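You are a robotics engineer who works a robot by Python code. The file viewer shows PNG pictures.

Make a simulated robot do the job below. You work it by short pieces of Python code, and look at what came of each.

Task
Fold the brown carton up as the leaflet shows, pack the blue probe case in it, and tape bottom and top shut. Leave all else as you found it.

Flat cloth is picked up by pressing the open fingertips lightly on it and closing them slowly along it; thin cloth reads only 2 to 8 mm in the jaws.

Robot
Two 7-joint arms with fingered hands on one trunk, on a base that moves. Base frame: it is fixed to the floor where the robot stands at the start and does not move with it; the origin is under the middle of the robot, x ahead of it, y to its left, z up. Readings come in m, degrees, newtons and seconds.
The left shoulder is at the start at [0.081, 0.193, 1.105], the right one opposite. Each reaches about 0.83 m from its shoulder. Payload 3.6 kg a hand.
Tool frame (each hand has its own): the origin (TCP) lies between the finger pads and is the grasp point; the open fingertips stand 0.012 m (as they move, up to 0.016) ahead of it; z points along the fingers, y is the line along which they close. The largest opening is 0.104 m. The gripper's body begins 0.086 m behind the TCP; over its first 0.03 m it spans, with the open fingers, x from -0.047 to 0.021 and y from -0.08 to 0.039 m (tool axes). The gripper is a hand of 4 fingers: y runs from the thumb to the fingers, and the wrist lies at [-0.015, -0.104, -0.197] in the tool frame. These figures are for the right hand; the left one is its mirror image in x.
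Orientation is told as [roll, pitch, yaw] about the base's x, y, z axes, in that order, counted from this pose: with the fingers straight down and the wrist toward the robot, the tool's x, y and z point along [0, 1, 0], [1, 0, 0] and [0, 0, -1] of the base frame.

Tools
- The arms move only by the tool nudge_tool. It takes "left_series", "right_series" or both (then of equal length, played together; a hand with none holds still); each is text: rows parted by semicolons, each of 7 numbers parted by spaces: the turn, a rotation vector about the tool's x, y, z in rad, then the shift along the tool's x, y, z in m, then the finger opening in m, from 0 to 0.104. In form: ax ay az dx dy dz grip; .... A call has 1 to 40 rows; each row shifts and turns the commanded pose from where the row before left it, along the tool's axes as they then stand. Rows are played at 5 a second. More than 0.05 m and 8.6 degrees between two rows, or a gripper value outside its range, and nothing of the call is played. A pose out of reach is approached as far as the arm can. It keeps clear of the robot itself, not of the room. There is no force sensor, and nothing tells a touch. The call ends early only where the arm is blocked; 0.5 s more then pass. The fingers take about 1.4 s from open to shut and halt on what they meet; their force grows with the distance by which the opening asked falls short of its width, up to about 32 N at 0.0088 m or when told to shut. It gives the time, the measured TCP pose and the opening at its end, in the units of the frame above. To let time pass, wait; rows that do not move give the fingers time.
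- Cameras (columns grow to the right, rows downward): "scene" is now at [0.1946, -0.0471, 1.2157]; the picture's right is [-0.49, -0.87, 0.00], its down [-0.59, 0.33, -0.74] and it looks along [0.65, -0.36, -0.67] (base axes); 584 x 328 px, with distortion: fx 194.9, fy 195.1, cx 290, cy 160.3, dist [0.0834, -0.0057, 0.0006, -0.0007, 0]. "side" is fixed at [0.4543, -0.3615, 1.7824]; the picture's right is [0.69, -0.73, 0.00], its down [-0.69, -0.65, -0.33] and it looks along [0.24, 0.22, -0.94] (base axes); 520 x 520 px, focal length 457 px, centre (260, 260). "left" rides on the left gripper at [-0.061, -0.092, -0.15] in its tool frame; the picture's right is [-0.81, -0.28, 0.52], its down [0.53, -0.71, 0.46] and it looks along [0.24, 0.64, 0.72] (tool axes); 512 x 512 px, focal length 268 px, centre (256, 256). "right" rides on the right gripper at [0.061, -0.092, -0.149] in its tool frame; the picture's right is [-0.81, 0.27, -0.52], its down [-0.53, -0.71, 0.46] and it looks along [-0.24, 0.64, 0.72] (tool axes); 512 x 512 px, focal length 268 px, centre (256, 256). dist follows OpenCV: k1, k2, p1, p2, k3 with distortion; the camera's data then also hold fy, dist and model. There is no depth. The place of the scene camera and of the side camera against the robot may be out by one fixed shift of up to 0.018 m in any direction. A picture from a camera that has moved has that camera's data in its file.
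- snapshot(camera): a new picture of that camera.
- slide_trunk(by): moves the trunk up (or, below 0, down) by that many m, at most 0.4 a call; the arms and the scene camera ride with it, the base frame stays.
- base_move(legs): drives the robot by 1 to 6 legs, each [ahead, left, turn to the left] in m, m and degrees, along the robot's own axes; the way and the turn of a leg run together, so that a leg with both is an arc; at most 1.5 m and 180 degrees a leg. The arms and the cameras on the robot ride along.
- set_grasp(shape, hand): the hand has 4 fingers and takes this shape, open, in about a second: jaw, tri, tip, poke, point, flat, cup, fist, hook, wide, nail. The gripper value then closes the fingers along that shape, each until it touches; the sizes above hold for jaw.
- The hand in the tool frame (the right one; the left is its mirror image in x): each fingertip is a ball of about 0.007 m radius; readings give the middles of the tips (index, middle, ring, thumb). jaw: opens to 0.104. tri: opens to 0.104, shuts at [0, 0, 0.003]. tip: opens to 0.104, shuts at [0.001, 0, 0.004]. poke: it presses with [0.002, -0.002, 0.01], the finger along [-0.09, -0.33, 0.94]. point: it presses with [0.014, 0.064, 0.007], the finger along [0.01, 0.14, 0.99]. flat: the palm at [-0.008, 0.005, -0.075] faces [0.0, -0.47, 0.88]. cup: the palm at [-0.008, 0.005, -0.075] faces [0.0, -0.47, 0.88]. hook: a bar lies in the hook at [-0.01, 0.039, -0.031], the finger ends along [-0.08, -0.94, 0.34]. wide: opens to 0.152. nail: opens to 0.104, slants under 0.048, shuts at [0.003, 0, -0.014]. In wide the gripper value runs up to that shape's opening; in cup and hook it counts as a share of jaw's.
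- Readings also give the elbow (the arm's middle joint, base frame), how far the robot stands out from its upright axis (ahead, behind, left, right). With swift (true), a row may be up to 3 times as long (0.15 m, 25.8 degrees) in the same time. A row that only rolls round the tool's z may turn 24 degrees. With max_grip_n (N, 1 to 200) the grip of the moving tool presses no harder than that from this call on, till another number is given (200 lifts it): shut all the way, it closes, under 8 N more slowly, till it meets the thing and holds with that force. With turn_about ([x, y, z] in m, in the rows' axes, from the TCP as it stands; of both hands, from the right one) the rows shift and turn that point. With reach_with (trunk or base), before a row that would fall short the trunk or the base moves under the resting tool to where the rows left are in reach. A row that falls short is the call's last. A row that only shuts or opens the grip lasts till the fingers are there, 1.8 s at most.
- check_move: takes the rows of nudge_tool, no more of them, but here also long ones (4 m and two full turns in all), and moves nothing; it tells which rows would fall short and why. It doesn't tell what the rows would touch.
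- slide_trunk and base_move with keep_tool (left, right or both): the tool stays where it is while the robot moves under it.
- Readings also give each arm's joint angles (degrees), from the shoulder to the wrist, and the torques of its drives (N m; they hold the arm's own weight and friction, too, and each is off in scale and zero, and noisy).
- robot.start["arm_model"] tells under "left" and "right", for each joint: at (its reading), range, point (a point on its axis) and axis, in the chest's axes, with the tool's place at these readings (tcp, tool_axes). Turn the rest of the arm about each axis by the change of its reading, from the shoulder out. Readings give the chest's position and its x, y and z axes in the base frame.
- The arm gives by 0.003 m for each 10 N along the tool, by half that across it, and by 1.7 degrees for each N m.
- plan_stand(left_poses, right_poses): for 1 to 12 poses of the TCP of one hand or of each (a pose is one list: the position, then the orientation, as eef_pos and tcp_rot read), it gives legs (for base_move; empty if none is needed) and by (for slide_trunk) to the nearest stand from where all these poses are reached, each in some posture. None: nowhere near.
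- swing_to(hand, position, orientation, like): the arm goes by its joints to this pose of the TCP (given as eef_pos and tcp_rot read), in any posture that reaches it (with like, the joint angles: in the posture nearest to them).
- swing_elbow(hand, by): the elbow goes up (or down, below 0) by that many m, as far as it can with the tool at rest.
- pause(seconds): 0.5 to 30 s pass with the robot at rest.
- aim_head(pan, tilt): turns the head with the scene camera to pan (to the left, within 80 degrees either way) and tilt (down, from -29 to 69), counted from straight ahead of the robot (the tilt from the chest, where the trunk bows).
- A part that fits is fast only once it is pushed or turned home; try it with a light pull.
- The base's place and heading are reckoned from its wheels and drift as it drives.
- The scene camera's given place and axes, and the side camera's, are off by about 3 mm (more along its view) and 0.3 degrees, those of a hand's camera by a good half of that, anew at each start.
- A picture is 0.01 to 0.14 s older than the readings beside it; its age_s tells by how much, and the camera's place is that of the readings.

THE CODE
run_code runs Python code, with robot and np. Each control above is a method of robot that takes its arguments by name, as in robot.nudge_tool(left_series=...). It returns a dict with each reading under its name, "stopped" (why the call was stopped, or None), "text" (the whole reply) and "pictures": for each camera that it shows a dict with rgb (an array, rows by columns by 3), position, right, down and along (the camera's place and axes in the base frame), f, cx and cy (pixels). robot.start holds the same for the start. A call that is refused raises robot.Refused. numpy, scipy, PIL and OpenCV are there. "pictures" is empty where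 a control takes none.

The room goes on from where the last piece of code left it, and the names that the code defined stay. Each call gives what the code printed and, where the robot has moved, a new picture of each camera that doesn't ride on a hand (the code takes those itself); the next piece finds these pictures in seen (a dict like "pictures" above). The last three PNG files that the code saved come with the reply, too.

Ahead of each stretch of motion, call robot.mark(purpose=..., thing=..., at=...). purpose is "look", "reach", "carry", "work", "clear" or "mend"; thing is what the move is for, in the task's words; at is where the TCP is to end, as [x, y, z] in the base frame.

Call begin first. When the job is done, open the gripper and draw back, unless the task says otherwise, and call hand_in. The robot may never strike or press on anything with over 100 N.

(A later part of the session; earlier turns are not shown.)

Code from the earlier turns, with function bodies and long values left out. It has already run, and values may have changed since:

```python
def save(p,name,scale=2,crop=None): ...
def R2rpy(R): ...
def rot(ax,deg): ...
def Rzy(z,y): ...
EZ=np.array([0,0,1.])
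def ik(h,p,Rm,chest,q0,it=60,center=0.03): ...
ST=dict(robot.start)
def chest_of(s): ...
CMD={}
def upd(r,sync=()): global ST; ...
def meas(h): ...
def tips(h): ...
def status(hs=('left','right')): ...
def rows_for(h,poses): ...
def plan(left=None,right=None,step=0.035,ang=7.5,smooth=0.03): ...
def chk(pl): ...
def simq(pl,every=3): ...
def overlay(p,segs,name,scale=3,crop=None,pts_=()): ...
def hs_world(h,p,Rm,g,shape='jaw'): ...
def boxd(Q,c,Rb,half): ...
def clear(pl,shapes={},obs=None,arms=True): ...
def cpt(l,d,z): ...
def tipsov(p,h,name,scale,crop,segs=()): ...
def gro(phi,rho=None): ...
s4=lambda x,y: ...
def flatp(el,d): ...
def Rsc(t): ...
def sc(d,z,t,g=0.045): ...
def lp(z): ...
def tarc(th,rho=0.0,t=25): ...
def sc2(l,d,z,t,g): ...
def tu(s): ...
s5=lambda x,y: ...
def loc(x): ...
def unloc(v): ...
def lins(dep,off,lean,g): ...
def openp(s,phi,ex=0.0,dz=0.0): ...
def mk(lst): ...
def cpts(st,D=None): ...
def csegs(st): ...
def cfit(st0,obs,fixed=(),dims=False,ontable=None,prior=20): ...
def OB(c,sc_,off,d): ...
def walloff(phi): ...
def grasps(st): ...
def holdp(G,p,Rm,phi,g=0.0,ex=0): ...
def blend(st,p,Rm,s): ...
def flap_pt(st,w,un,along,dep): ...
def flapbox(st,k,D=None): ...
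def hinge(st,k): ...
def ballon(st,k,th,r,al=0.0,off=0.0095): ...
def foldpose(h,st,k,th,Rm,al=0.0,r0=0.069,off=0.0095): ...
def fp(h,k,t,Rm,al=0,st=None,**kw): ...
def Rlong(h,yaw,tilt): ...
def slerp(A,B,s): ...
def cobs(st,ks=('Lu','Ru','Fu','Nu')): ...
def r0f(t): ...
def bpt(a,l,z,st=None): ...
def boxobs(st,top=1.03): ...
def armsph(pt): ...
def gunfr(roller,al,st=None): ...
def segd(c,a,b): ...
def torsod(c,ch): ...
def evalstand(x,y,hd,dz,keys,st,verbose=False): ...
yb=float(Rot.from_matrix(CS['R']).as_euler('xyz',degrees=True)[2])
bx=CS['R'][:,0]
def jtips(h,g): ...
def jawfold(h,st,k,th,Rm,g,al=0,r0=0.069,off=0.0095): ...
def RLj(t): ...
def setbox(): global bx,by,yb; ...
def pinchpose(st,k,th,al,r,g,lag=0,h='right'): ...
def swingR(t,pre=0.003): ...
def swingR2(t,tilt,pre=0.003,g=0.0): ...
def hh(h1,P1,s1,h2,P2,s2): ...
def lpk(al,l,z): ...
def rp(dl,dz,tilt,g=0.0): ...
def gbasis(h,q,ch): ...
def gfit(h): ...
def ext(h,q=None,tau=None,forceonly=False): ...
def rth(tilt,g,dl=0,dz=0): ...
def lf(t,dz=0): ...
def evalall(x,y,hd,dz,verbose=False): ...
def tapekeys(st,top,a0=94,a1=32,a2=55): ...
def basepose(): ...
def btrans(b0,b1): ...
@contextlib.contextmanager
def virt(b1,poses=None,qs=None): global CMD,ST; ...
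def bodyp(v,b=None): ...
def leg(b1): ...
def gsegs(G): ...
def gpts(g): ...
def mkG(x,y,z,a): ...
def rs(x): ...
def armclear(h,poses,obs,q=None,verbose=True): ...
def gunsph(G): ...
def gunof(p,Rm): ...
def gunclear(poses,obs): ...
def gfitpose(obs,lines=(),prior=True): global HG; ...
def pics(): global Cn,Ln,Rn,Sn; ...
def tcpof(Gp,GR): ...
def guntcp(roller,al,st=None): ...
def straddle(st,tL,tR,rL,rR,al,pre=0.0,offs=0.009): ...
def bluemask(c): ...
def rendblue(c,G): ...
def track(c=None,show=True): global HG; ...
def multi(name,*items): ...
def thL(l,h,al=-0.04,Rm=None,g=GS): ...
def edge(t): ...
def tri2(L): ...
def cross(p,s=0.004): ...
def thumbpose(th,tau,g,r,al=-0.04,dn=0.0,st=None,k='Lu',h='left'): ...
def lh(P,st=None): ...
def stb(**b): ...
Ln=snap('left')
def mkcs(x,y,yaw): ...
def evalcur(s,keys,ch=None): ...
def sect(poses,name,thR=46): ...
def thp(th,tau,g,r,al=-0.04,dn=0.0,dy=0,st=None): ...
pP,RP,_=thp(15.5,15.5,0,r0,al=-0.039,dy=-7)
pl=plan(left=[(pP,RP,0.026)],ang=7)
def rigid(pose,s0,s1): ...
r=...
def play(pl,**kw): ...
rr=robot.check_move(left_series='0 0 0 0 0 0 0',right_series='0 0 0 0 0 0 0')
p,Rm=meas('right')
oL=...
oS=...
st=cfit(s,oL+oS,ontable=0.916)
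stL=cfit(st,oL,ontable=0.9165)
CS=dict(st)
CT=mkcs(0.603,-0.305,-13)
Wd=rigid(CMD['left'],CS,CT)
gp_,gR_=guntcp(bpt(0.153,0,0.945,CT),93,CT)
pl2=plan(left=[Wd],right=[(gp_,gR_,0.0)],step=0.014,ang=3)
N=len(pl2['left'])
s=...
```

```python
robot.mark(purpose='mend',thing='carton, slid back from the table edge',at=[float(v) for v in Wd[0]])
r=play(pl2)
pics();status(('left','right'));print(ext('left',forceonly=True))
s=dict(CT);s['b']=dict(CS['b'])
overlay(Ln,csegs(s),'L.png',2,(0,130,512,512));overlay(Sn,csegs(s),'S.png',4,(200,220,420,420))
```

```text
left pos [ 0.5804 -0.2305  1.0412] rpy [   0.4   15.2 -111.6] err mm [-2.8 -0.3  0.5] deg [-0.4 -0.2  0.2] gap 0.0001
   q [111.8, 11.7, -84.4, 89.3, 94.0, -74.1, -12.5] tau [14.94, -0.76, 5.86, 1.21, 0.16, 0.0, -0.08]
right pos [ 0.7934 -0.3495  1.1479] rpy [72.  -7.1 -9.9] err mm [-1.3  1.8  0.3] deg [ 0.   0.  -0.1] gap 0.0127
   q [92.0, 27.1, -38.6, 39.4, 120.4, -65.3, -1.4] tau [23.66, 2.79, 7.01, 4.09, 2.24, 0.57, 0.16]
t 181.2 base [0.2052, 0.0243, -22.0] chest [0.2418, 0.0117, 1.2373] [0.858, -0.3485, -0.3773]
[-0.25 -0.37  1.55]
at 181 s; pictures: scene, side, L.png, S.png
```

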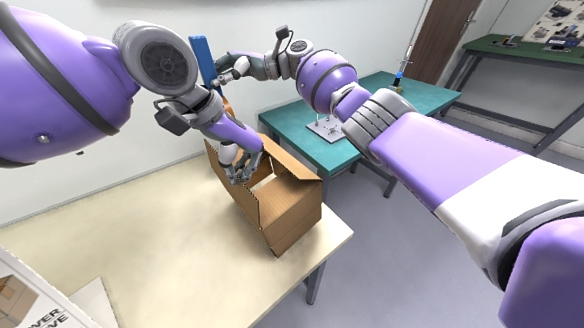

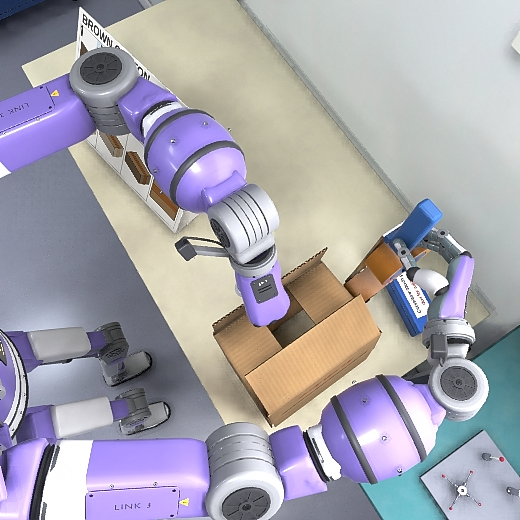

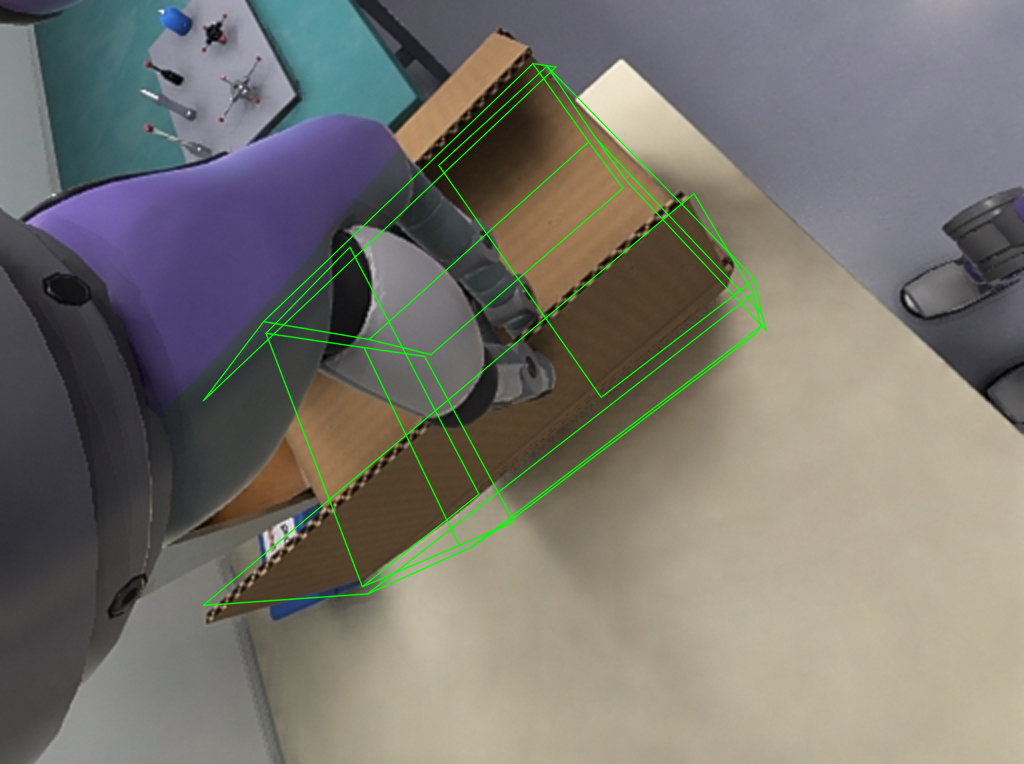

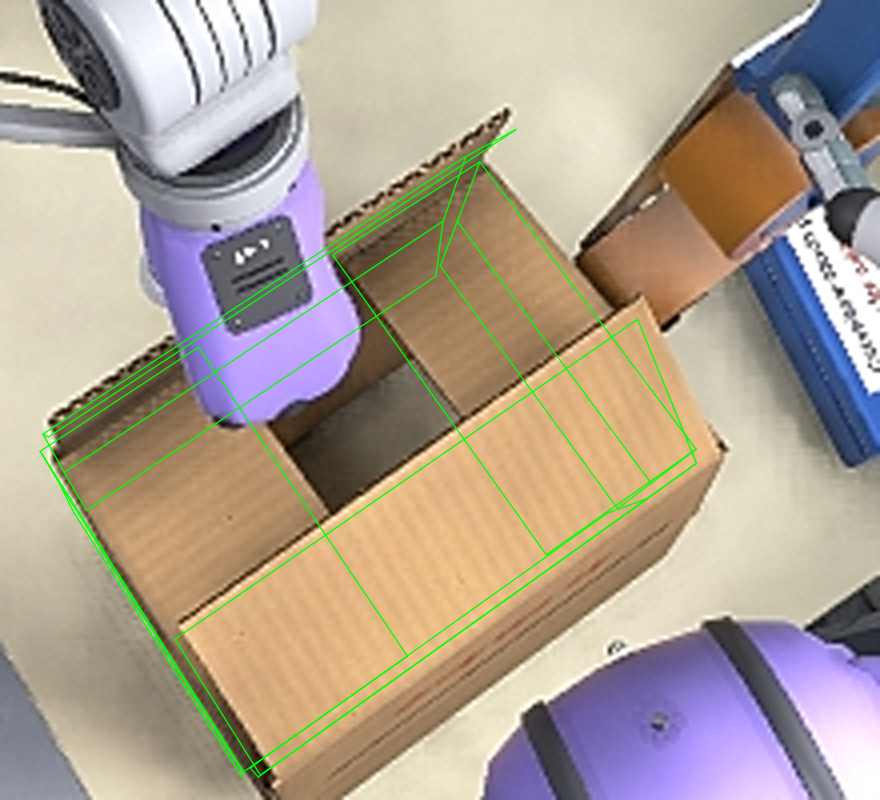

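```python
oL=OB(Ln,2,(0,130),{'Lu0':(210,624),'Lu1':(686,198),'Luh0':(366,584),'Luh1':(728,275),'Ru0':(526,48),'Ruh0':(497,32)})
oS=OB(Sn,4,(200,220),{'Lu0':(506,110),'Lu1':(50,420),'Ru0':(179,626),'Ru1':(641,298),'Ruh1':(722,449),'Ruh0':(273,782),'Rd1':(668,556)})
save(Cn,'C.png',6,(190,115,340,265))
s=dict(CT);s['b']=dict(CS['b']);st=cfit(s,oL+oS)
q=cpts(st);print({k:q[k].round(3) for k in('Ld0','Ld1','Rd0','Rd1')})
G=track();print([((G['p']+z*G['R'][:,2]-st['p'])@st['R']).round(4) for z in(-0.028,0.03)])
multi('M.png',(Rn,csegs(st)+gsegs(G),1.5,(150,200,512,512)),(Sn,csegs(st)+gsegs(G),3,(200,220,420,440)))
```

```text
p [ 0.6024 -0.3203  0.9295] loc [ 0.0087 -0.0597  0.9295] rpy [-10.    0.6 -11.6] phi 89.4 {'Ru': -45.2, 'Rd': -3.2, 'Fu': -86.7, 'Fd': -0.2, 'Lu': -15.3, 'Ld': -5.4, 'Nu': -88.7, 'Nd': 0.8}
res px [('Lu0', 2.4), ('Lu1', 3.0), ('Luh1', 2.7), ('Ru0', 2.5), ('Lu1', 2.2), ('Ru1', 1.6), ('Ruh0', 2.1)] rms 1.82 lowest 0.781
{'Ld0': array([ 0.727, -0.291,  0.781]), 'Ld1': array([ 0.498, -0.244,  0.783]), 'Rd0': array([ 0.465, -0.398,  0.811]), 'Rd1': array([ 0.694, -0.445,  0.809])}
in hand [-0.5 18.3 11.1] tcp [0.2053 0.0318 0.0001] res 17.2 | roller al 0.1450 l 0.0446 z 0.9452 alpha 93.7 axis yaw -6.0 roll 0.4
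[array([ 0.1473, -0.0192,  0.014 ]), array([0.1479, 0.0379, 0.0244])]
at 181 s; pictures: C.png, M.png
```

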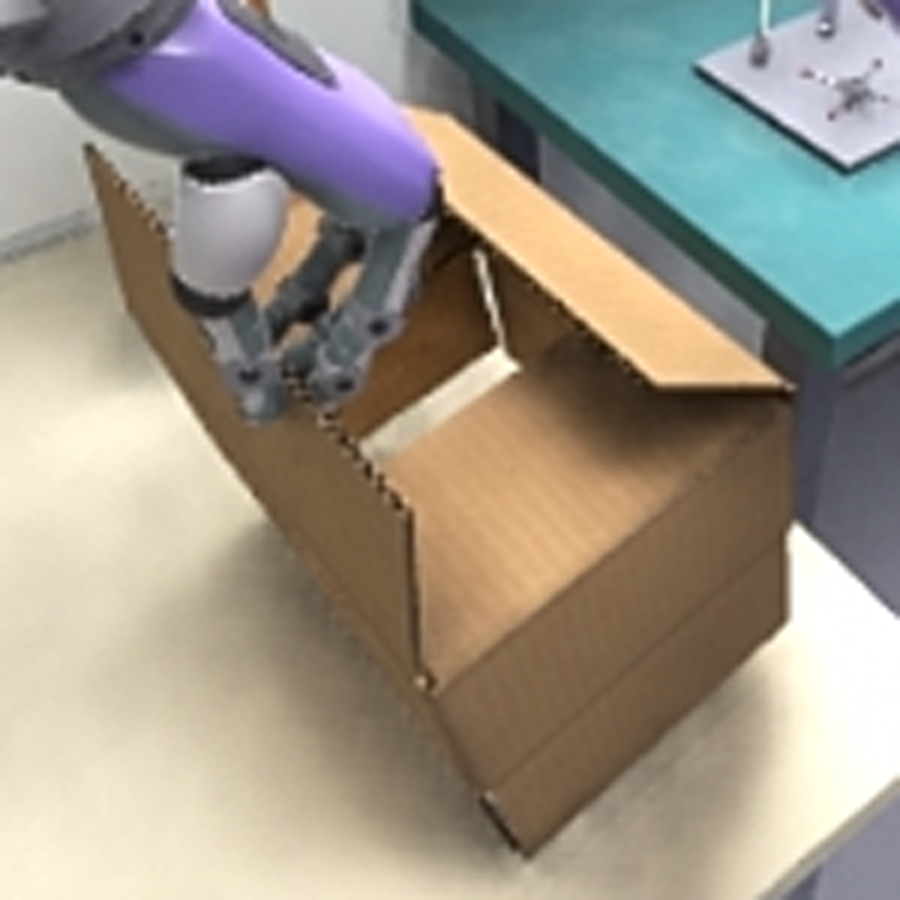

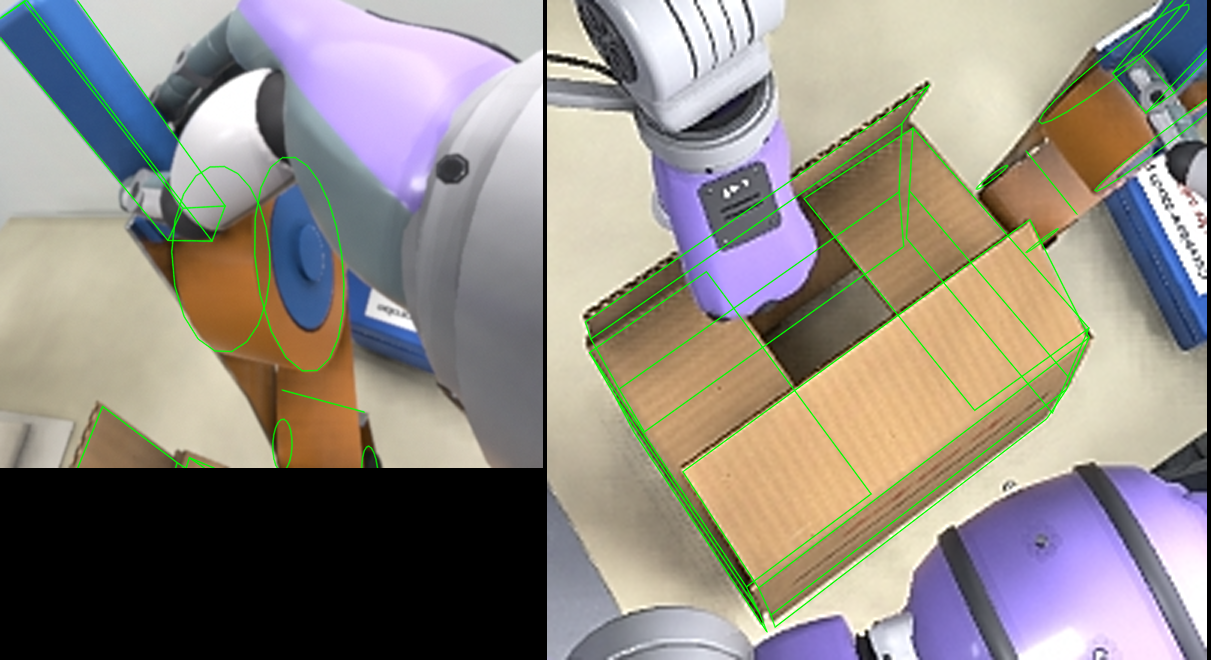

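```python
p,Rm,g=CMD['left'];ax=CT['R'][:,0]
W=[(p+0.004*EZ,rot(ax,4)@Rm,0.0),(p+0.005*EZ,rot(ax,8)@Rm,0.0),(p+0.004*EZ,rot(ax,11)@Rm,0.0),(p+0.001*EZ,rot(ax,11)@Rm,0.0),(p-0.001*EZ,rot(ax,11)@Rm,0.0)]
print(R2rpy(W[-1][1]));clear({'left':W})
robot.mark(purpose='mend',thing='carton, set level again',at=[float(v) for v in W[-1][0]])
r=play({'left':W})
pics();status(('left',));print(ext('left',forceonly=True))
s=dict(CT);s['b']=dict(CS['b'])
overlay(Ln,csegs(s),'L.png',2,(0,130,512,512));overlay(Sn,csegs(s),'S.png',4,(200,220,420,430))
```

```text
[  -1.8796   26.3596 -112.5349]
left pos [ 0.5819 -0.2311  1.0394] rpy [  -1.8   26.2 -112.2] err mm [-1.3 -0.9 -0.3] deg [-0.2 -0.   0.3] gap 0.0001
   q [114.6, 3.6, -87.2, 79.6, 95.9, -83.2, -13.2] tau [15.31, 0.91, 5.87, 1.01, 0.22, 0.12, 0.07]
t 182.5 base [0.2052, 0.0243, -22.0] chest [0.2418, 0.0115, 1.2373] [0.858, -0.3484, -0.3774]
[0.13 0.34 0.82]
at 183 s; pictures: scene, side, L.png, S.png
```

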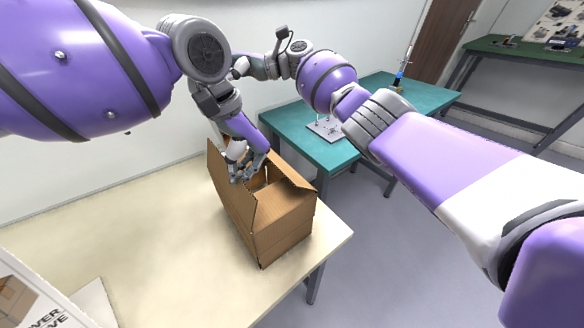

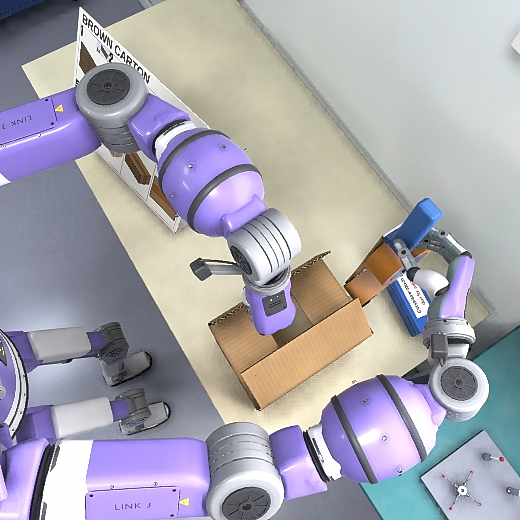

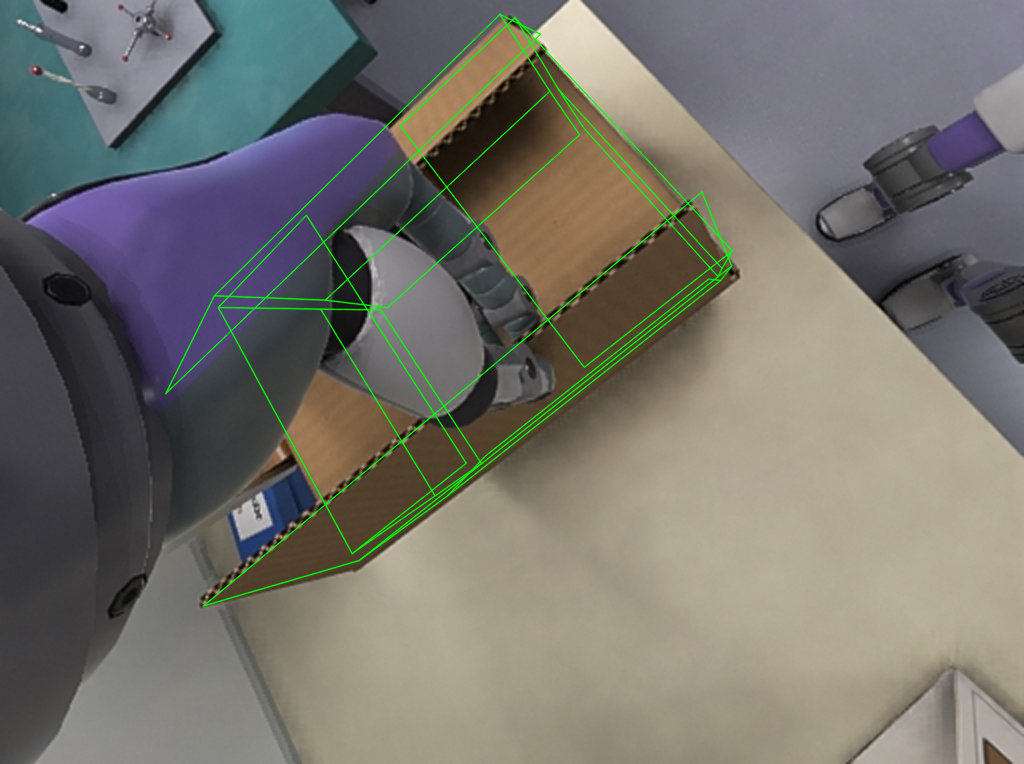

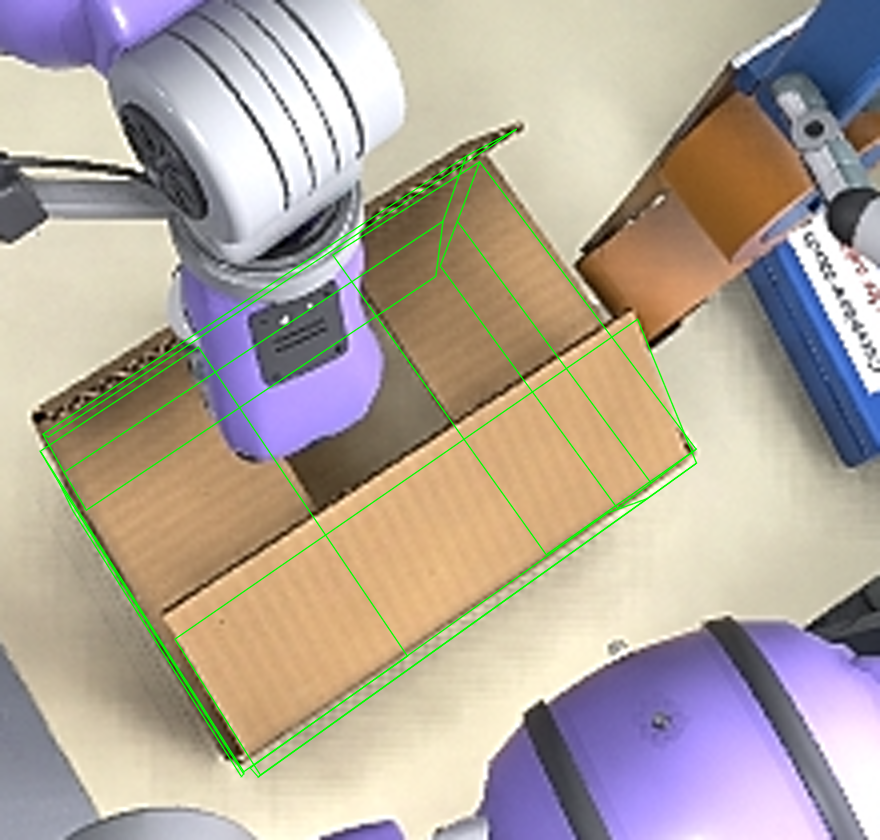

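```python
oL=OB(Ln,2,(0,130),{'Lu0':(204,607),'Lu1':(699,207),'Luh0':(357,570),'Luh1':(733,281),'Ru0':(538,44),'Ruh0':(503,20)})
oS=OB(Sn,4,(200,220),{'Lu0':(519,124),'Lu1':(52,418),'Luh1':(38,410),'Ru0':(163,614),'Ru1':(634,312),'Ruh1':(690,452),'Ruh0':(240,760)})
s=dict(CT);s['b']=dict(CS['b']);st=cfit(s,oL+oS,ontable=0.916);stL=cfit(st,oL,ontable=0.9165);stS=cfit(st,oS,ontable=0.9165)
def level(st,p=None):
    s=dict(st);s['b']=dict(st['b']);s['R']=rot(EZ,np.degrees(np.arctan2(st['R'][1,0],st['R'][0,0])));s['p']=np.r_[(st['p'] if p is None else p)[:2],0.916];return s
CS=level(st,stL['p']);setbox();T=lh(tips('left'));print(yb,T.round(4))
x_,h_=0.0845-T[3,1],T[3,2];rr_=np.sqrt(x_**2+h_**2-0.008**2);print('r',rr_,'theta',np.degrees(np.arctan2(x_,h_)+np.arcsin(0.008/np.hypot(x_,h_))))
```

```text
p [ 0.6056 -0.2998  0.9167] loc [ 0.0097 -0.039   0.9167] rpy [ -0.1   0.3 -13.8] phi 89.4 {'Ru': -45.8, 'Rd': -4.2, 'Fu': -86.7, 'Fd': -0.2, 'Lu': -16.3, 'Ld': -5.4, 'Nu': -88.7, 'Nd': 0.8}
res px [('Lu0', 2.4), ('Luh1', 2.4), ('Ru0', 4.4), ('Ruh0', 2.0), ('Ru0', 2.3), ('Ruh0', 2.4)] rms 2.02 lowest 0.7802
p [ 0.6062 -0.3014  0.9161] loc [ 0.0104 -0.0405  0.9161] rpy [ -0.2   0.4 -13.6] phi 89.8 {'Ru': -45.0, 'Rd': -4.2, 'Fu': -86.7, 'Fd': -0.2, 'Lu': -15.9, 'Ld': -5.4, 'Nu': -88.7, 'Nd': 0.8}
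res px [('Lu0', 1.7)] rms 1.04 lowest 0.7794
p [ 0.6057 -0.2984  0.9166] loc [ 0.0097 -0.0376  0.9166] rpy [ -0.2   0.4 -14.3] phi 89.3 {'Ru': -45.8, 'Rd': -4.2, 'Fu': -86.7, 'Fd': -0.2, 'Lu': -16.5, 'Ld': -5.4, 'Nu': -88.7, 'Nd': 0.8}
res px [('Ruh0', 1.6)] rms 0.94 lowest 0.78
-13.840387464744477 [[-0.0477  0.0609  0.0659]
 [-0.0307  0.0589  0.0674]
 [-0.0133  0.0587  0.0721]
 [-0.0408  0.0719  0.073 ]]
r 0.0736151014009211 theta 16.02326432358158
at 183 s; pictures: none, as the robot has not moved
```

```python
p,Rm,g=CMD['left'];pm,_=meas('left');c0,d_,up,n_=hinge(CS,'Lu');off_=np.array([0,-0.001,0.003]);P0=pm+Rm@off_;bias=p-pm;bias[2]=0
def sw(th,tau,dn):
    R2=rot(bx,tau-26)@Rm;P=c0+rot(bx,th-16)@(P0-c0);return (P-R2@off_+bias-dn*EZ,R2,0.0)
W=[sw(*k) for k in[(16.5,26.5,0.003),(21,28,0.004),(27.5,30,0.004),(34.5,30,0.004),(41.5,28,0.004),(48,24,0.0035)]]
print([lh(w[0]).round(3).tolist() for w in W]);clear({'left':W})
robot.mark(purpose='work',thing='left long bottom flap of the carton',at=[float(v) for v in W[-1][0]])
r=play({'left':W},max_grip_n=20)
pics();status(('left',));print(ext('left',forceonly=True),lh(tips('left')).round(4))
s=stb(Lu=-48)
overlay(Ln,csegs(s),'L.png',2,(0,130,512,512));overlay(Sn,csegs(s),'S.png',4,(200,220,420,430))
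```

```text
[[-0.039, 0.063, 0.069], [-0.039, 0.058, 0.066], [-0.039, 0.05, 0.062], [-0.039, 0.042, 0.058], [-0.039, 0.035, 0.052], [-0.039, 0.03, 0.047]]
left pos [ 0.5737 -0.2632  1.02  ] rpy [  -1.4   24.8 -112.2] err mm [-1.4 -0.2  5.1] deg [ 0.3 -0.3  0.1] gap 0.0001
   q [113.5, -1.8, -88.9, 73.6, 95.0, -79.8, -14.4] tau [11.04, -1.4, 2.73, 1.94, 0.52, 0.22, 0.14]
t 184.1 base [0.2052, 0.0243, -22.0] chest [0.2412, 0.0122, 1.2358] [0.8568, -0.3481, -0.3805]
[ 2.79  0.82 11.28] [[-0.0478  0.0279  0.0453]
 [-0.0319  0.0249  0.0468]
 [-0.0131  0.0234  0.0495]
 [-0.0393  0.0374  0.053 ]]
at 184 s; pictures: scene, side, L.png, S.png
```

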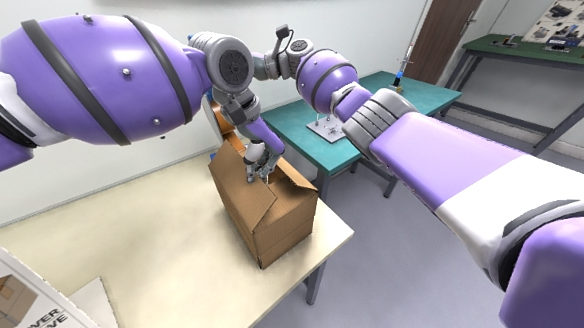

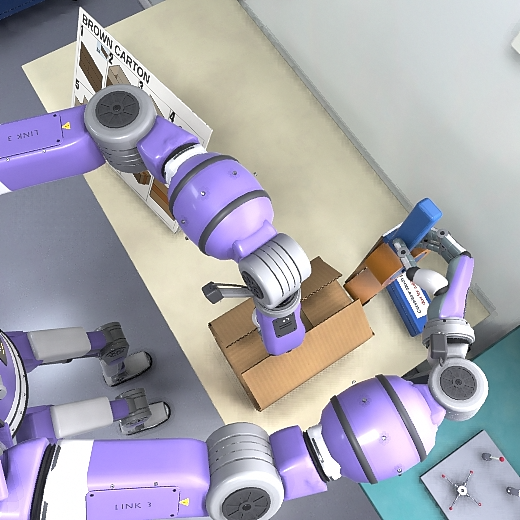

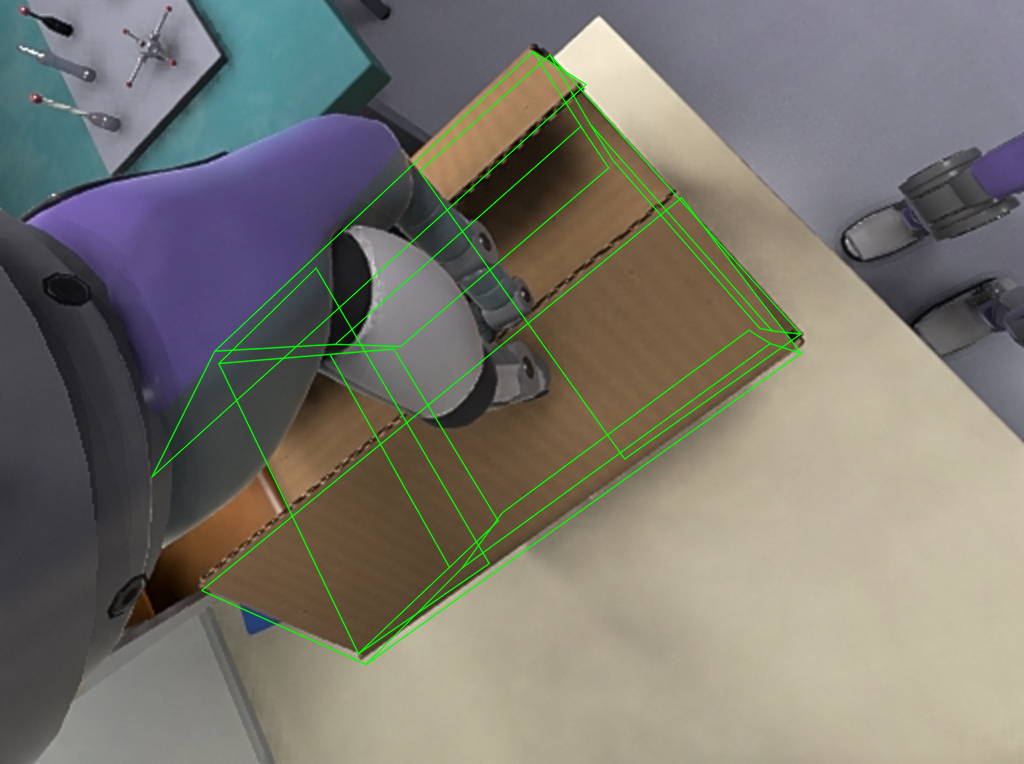

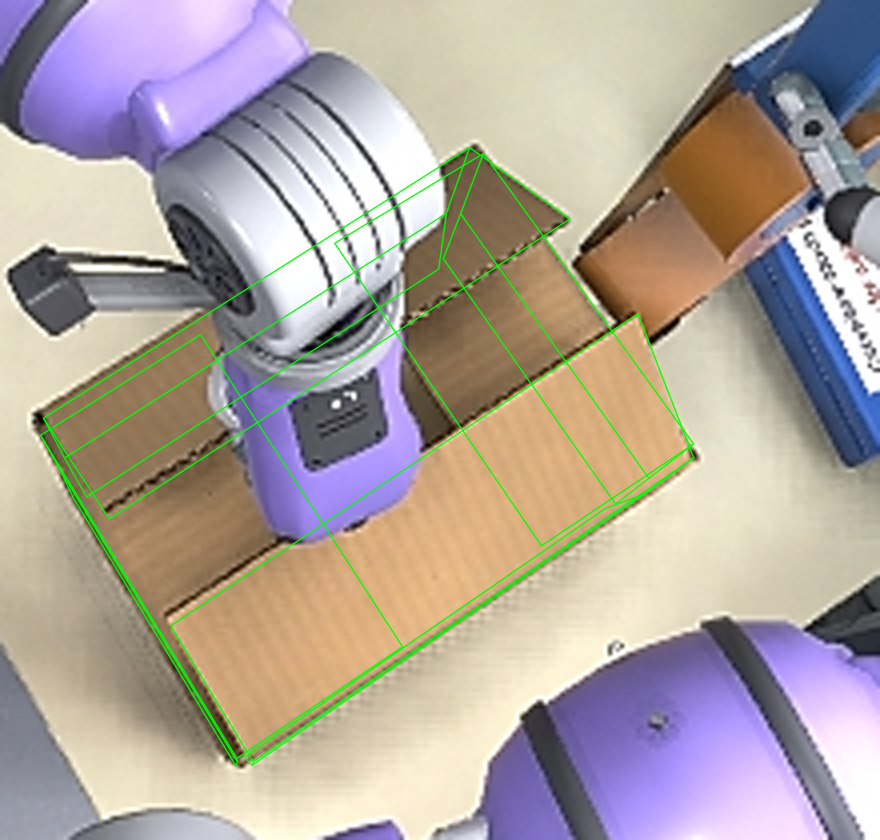

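```python
CS['p']=CS['p']+np.array([-0.0003,-0.0012,0]);CS['b']['Ru']=-45.2
keysT=[(51.5,21,0,-7.8,0.0042),(55,16,0,-7.8,0.004),(58,9,0.010,-6.5,0.003),(60,1.5,0.017,-5,0.0025),(60,-6,0.022,-3.5,0.002),(60,-13.5,0.026,-2,0.002),(60,-21,0.030,-1,0.002),(60,-28,0.035,0,0.002),(60,-32,0.042,0,0.002),(60,-31,0.051,0,0.002),(60,-26,0.058,0,0.002)]
Wt=[]
for th,tau,g,dy,dn in keysT:
    r_=0.0715-0.007*np.radians(th-tau-24);p,Rm,g=thp(th,tau,g,r_,al=-0.039,dn=dn,dy=dy);Wt.append((p,Rm,g))
    c,rr=hs_world('left',p+dn*EZ,Rm,max(g,0.004));s=stb(Lu=-th)
    dL=boxd(c[:15],*flapbox(s,'Lu'))-rr[:15];dR=boxd(c,*flapbox(s,'Ru'))-rr
    print(th,tau,g,'thumb',lh(c[15]).round(4),'finger',lh(c[5]).round(3),'dL %.4f (%d) dR %.4f (%d)'%(dL.min(),dL.argmin(),dR.min(),dR.argmin()))
print(lh(CMD['left'][0]).round(4),lh(Wt[0][0]).round(4))
pl={'left':Wt};print([round(float(np.degrees(np.linalg.norm([float(v) for v in rw.split()[:3]]))),1) for rw in rows_for('left',Wt).split(';')]);clear(pl);simq(pl,5)
```

```text
51.5 21 0 thumb [-0.039   0.0351  0.0513] finger [-0.03   0.016  0.044] dL -0.0009 (0) dR 0.0027 (12)
55 16 0 thumb [-0.039   0.0329  0.0476] finger [-0.031  0.014  0.041] dL -0.0024 (0) dR 0.0033 (7)
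58 9 0.01 thumb [-0.039   0.0313  0.0441] finger [-0.031  0.006  0.039] dL 0.0003 (0) dR 0.0038 (7)
60 1.5 0.017 thumb [-0.039   0.0308  0.0416] finger [-0.031 -0.002  0.04 ] dL 0.0058 (0) dR 0.0028 (11)
60 -6 0.022 thumb [-0.039   0.0316  0.0412] finger [-0.03  -0.006  0.044] dL 0.0105 (0) dR 0.0046 (6)
60 -13.5 0.026 thumb [-0.039   0.0324  0.0407] finger [-0.029 -0.008  0.049] dL 0.0146 (0) dR 0.0087 (6)
60 -21 0.03 thumb [-0.039   0.0332  0.0402] finger [-0.029 -0.009  0.055] dL 0.0190 (0) dR 0.0090 (5)
60 -28 0.035 thumb [-0.039   0.0339  0.0398] finger [-0.028 -0.011  0.062] dL 0.0240 (0) dR 0.0081 (5)
60 -32 0.042 thumb [-0.039   0.0344  0.0396] finger [-0.028 -0.014  0.069] dL 0.0311 (0) dR 0.0081 (5)
60 -31 0.051 thumb [-0.039   0.0343  0.0396] finger [-0.028 -0.023  0.073] dL 0.0400 (5) dR 0.0059 (0)
60 -26 0.058 thumb [-0.039   0.0337  0.0399] finger [-0.028 -0.032  0.071] dL 0.0469 (0) dR 0.0040 (0)
[-0.0393  0.031   0.0474] [-0.0403  0.0253  0.0465]
[3.7, 5.0, 7.1, 7.6, 7.6, 7.6, 7.6, 7.1, 4.0, 1.0, 5.0]
left 0 [ 0.573 -0.268  1.014] e 0.000 m 23 [111.   0. -87.  76.  92. -77. -14.] el [0.61 0.04 1.22] wr [ 0.6  -0.25  1.24]
left 5 [ 0.57  -0.28   1.014] e 0.000 m 42 [ 92.  19. -73.  97.  82. -52. -13.] el [0.63 0.14 1.13] wr [ 0.63 -0.14  1.18]
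left 10 [ 0.569 -0.291  1.024] e 0.000 m 44 [ 83.  21. -66. 100.  79. -44. -16.] el [0.61 0.16 1.09] wr [ 0.63 -0.12  1.16]
at 184 s; pictures: none, as the robot has not moved
```

```python
robot.mark(purpose='work',thing='long bottom flaps of the carton',at=[float(v) for v in Wt[-1][0]])
r=play(pl)
pics();status(('left',));print(ext('left',forceonly=True),lh(tips('left')).round(4))
s=stb(Lu=-60)
multi('M.png',(Ln,csegs(s),1.5,(0,130,512,512)),(Cn,csegs(s),4,(190,115,340,275)))
```

```text
left pos [ 0.5684 -0.2906  1.0278] rpy [   0.4  -25.8 -103.9] err mm [-0.1  0.5  3.7] deg [ 0.1 -0.4  0.1] gap 0.0662
   q [91.6, 23.6, -77.1, 101.1, 83.3, -35.6, -12.8] tau [12.95, -0.99, 4.34, 2.56, 0.07, 0.3, -0.01]
t 186.7 base [0.2052, 0.0243, -22.0] chest [0.2413, 0.0117, 1.2359] [0.8574, -0.3482, -0.379]
[0.28 3.33 5.12] [[-0.0455 -0.0307  0.0718]
 [-0.0277 -0.0312  0.0724]
 [-0.0128 -0.03    0.0755]
 [-0.0395  0.0459  0.037 ]]
at 187 s; pictures: scene, side, M.png
```

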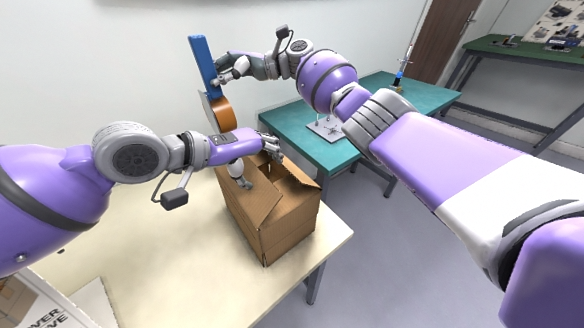

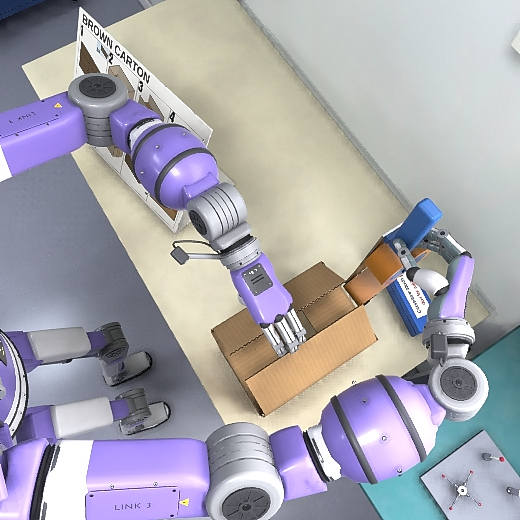

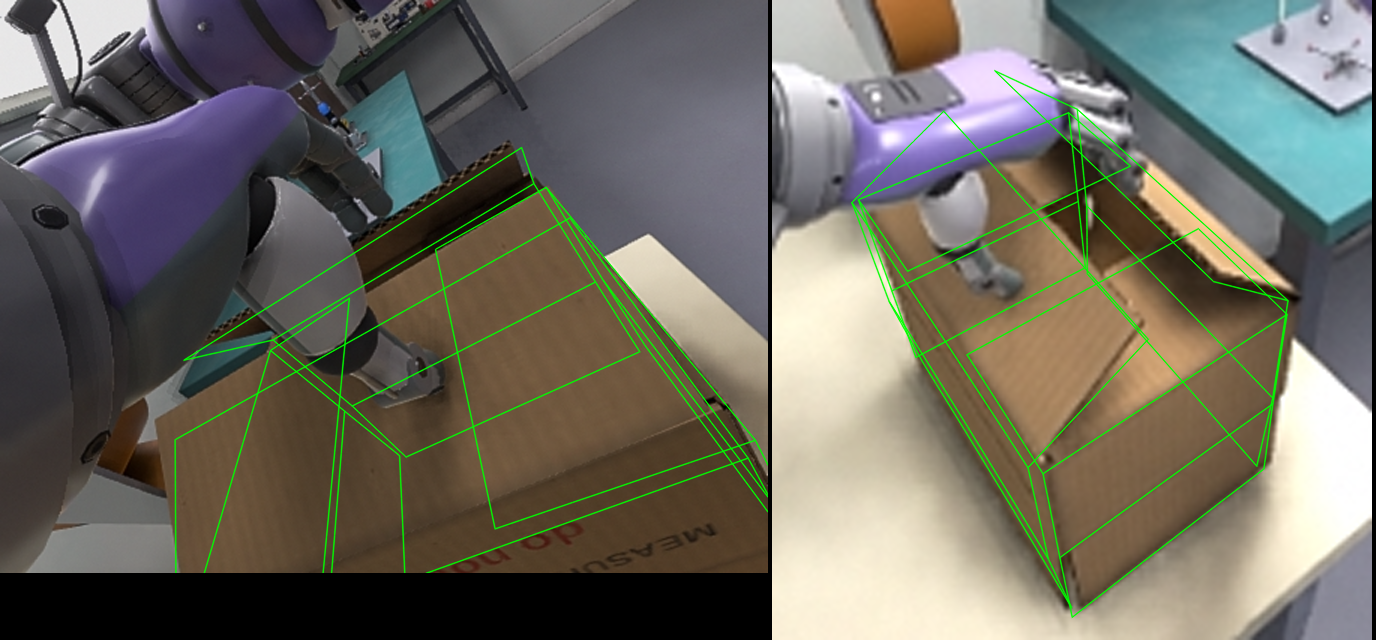

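```python
print(ST['left_fingertips'])
save(Ln,'L.png',2.5,(80,190,512,512));save(Sn,'S.png',5,(200,245,400,425));save(Cn,'C.png',6,(200,135,335,275))
```

```text
[[-0.0063, 0.0351, 0.0041], [0.0115, 0.0358, 0.0039], [0.0265, 0.036, 0.0007], [-0.0003, -0.0491, 0.0021]]
at 187 s; pictures: L.png, S.png, C.png
```

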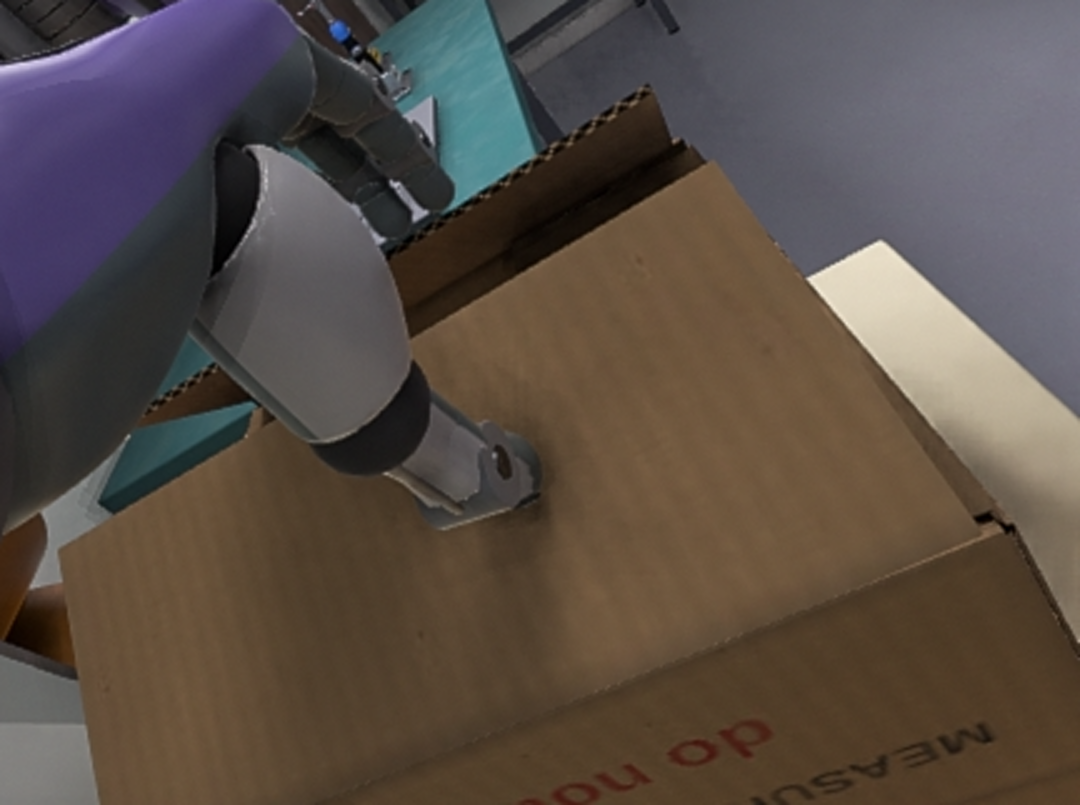

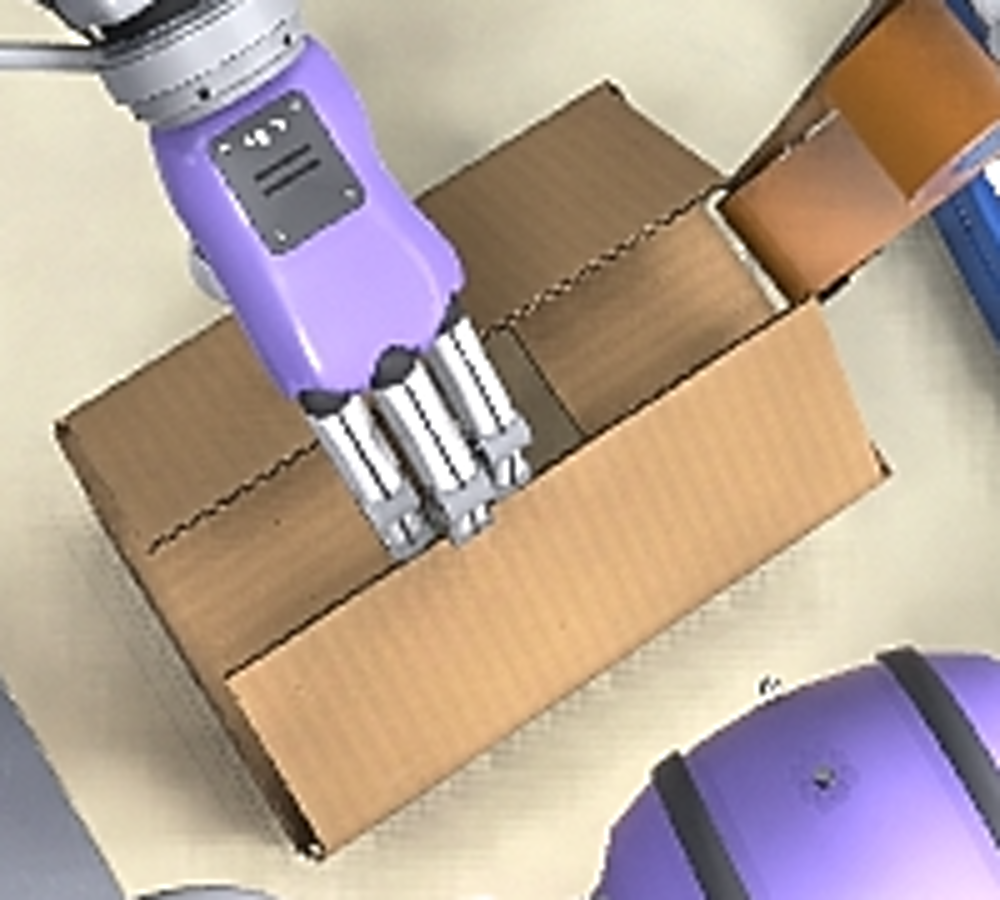

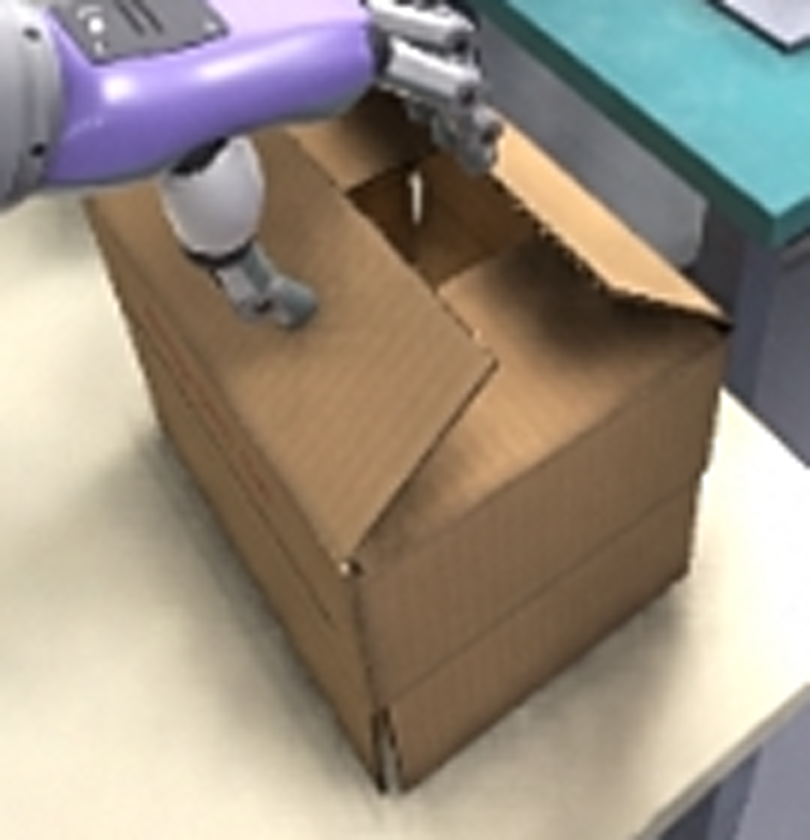

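```python
oL=OB(Ln,2.5,(80,190),{'Lu0':(59,549),'Lu1':(714,160),'Luh1':(984,533),'Ru0':(647,84)})
oS=OB(Sn,5,(200,245),{'Lu0':(722,184),'Lu1':(147,549),'Luh0':(606,83),'Luh1':(62,423),'Ru0':(226,680),'Ru1':(812,299),'Ruh1':(886,476),'Ruh0':(324,856)})
oC=OB(Cn,6,(200,135),{'Lu1':(494,361),'Luh1':(341,564),'Ru0':(606,290),'Ruh0':(730,322),'Ld1':(380,790),'Nd0':(403,793),'Nd1':(688,575),'Ld0':(162,432)})
s=stb(Lu=-55);st=cfit(s,oL+oS+oC);print(lh(tips('left'),st).round(4))
q=cpts(st);print(lh(q['Ru0'],st),lh(q['Lu0'],st))
stL=cfit(st,oL+oC);print(lh(tips('left'),stL).round(4));q=cpts(stL);print(lh(q['Ru0'],stL),lh(q['Lu0'],stL))
stS=cfit(st,oS,ontable=0.9165);print(lh(tips('left'),stS).round(4));q=cpts(stS);print(lh(q['Ru0'],stS),lh(q['Lu0'],stS))
```

```text
p [ 0.6018 -0.3108  0.9186] loc [ 0.0071 -0.0504  0.9186] rpy [  0.7   0.8 -14.6] phi 90.0 {'Ru': -47.6, 'Rd': -4.2, 'Fu': -86.7, 'Fd': -0.2, 'Lu': -48.2, 'Ld': 2.3, 'Nu': -88.7, 'Nd': -0.9}
res px [('Lu1', 3.1), ('Luh1', 10.1), ('Ru0', 4.6), ('Lu0', 2.5), ('Ru0', 1.7), ('Ld1', 2.1)] rms 2.8 lowest 0.7801
[[-0.045  -0.0208  0.0688]
 [-0.0272 -0.021   0.0697]
 [-0.0123 -0.0196  0.0729]
 [-0.0395  0.0555  0.0331]]
[-0.1168 -0.0241  0.057 ] [0.1168 0.0235 0.0563]
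p [ 0.603  -0.3118  0.9184] loc [ 0.0084 -0.0512  0.9184] rpy [  0.7   1.  -14.9] phi 90.2 {'Ru': -47.5, 'Rd': -4.2, 'Fu': -86.7, 'Fd': -0.2, 'Lu': -48.2, 'Ld': 2.4, 'Nu': -88.7, 'Nd': -0.1}
res px [('Luh1', 8.2), ('Ru0', 2.4), ('Ld1', 1.7)] rms 2.67 lowest 0.7797
[[-0.0467 -0.0204  0.0689]
 [-0.0289 -0.0206  0.0698]
 [-0.014  -0.019   0.0731]
 [-0.0414  0.0559  0.0332]]
[-0.1164 -0.0242  0.0571] [0.1164 0.0235 0.0563]
p [ 0.6011 -0.3106  0.9166] loc [ 0.0064 -0.0502  0.9166] rpy [  0.7   0.8 -14.5] phi 90.0 {'Ru': -47.5, 'Rd': -4.2, 'Fu': -86.7, 'Fd': -0.2, 'Lu': -47.7, 'Ld': 2.3, 'Nu': -88.7, 'Nd': -0.9}
res px [('Lu0', 1.6)] rms 0.9 lowest 0.7782
[[-0.0443 -0.0208  0.0709]
 [-0.0265 -0.0211  0.0718]
 [-0.0115 -0.0196  0.075 ]
 [-0.0386  0.0555  0.0352]]
[-0.1167 -0.0242  0.0571] [0.1167 0.024  0.0568]
at 187 s; pictures: none, as the robot has not moved
```

```python
CS=level(st,(st['p']+stL['p'])/2);CS['R']=rot(EZ,-14.6);setbox()
GS=0.066
def mid(l,h,tau,dn,al=-0.039,g=None,ym=-0.007,st=None):
    st=st or CS;Rm=rot(st['R'][:,0],tau)@Rzy(-EZ,-st['R'][:,1])
    return (bpt(al,l,st['p'][2]+0.0515+h-dn,st)-Rm@[0,ym,0.003],Rm,GS if g is None else g)
p,Rm,g=CMD['left']
K0=(p+Rm@[0,0.004,0],Rm,GS);print(lh(K0[0]+Rm@[0,-0.007,0.003]))
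W=[K0,K0]+[mid(*k) for k in[(0.011,0.049,-19,0.004),(0.0085,0.0415,-12,0.006),(0.006,0.033,-5,0.008),(0.0045,0.024,0,0.0095),(0.003,0.016,0,0.010),(0.0025,0.009,0,0.010)]]
W.pop(1)
print([lh(w[0]).round(4).tolist() for w in W]);clear({'left':W})
robot.mark(purpose='work',thing='long bottom flaps of the carton',at=[float(v) for v in W[-1][0]])
r=play({'left':W})
pics();status(('left',));print(ext('left',forceonly=True),lh(tips('left')).round(4),ST['left_fingertips'])
s=stb(Lu=-90,Ru=-90,Fu=-90,Nu=-90)
multi('M.png',(Ln,csegs(s),1.5,(0,130,512,512)),(Cn,csegs(s),4,(190,115,340,275)))
```

```text
[-0.0379  0.0125  0.0526]
[[-0.0378, 0.0075, 0.0584], [-0.039, 0.0054, 0.0501], [-0.039, 0.0023, 0.0399], [-0.039, -0.0007, 0.0286], [-0.039, -0.0025, 0.0175], [-0.039, -0.004, 0.009], [-0.039, -0.0045, 0.002]]
left pos [ 0.5623 -0.3057  0.9698] rpy [   0.    -0.1 -104.6] err mm [-1.2  0.1  0.3] deg [-0.1  0.   0. ] gap 0.0676
   q [100.7, 8.0, -86.4, 85.5, 82.4, -54.2, -6.7] tau [13.98, -1.08, 5.07, 2.94, 0.14, 0.55, -0.02]
t 188.6 base [0.2052, 0.0243, -22.0] chest [0.2413, 0.0115, 1.2364] [0.8577, -0.3483, -0.3783]
[0.71 2.45 4.07] [[-0.046  -0.0463 -0.0017]
 [-0.0298 -0.0455 -0.0012]
 [-0.0134 -0.0456  0.0025]
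 [-0.0402  0.0377 -0.0016]] [[-0.0058, 0.0416, 0.0041], [0.0104, 0.0408, 0.0036], [0.0268, 0.0409, -0.0001], [0.0, -0.0424, 0.0038]]
at 189 s; pictures: scene, side, M.png
```

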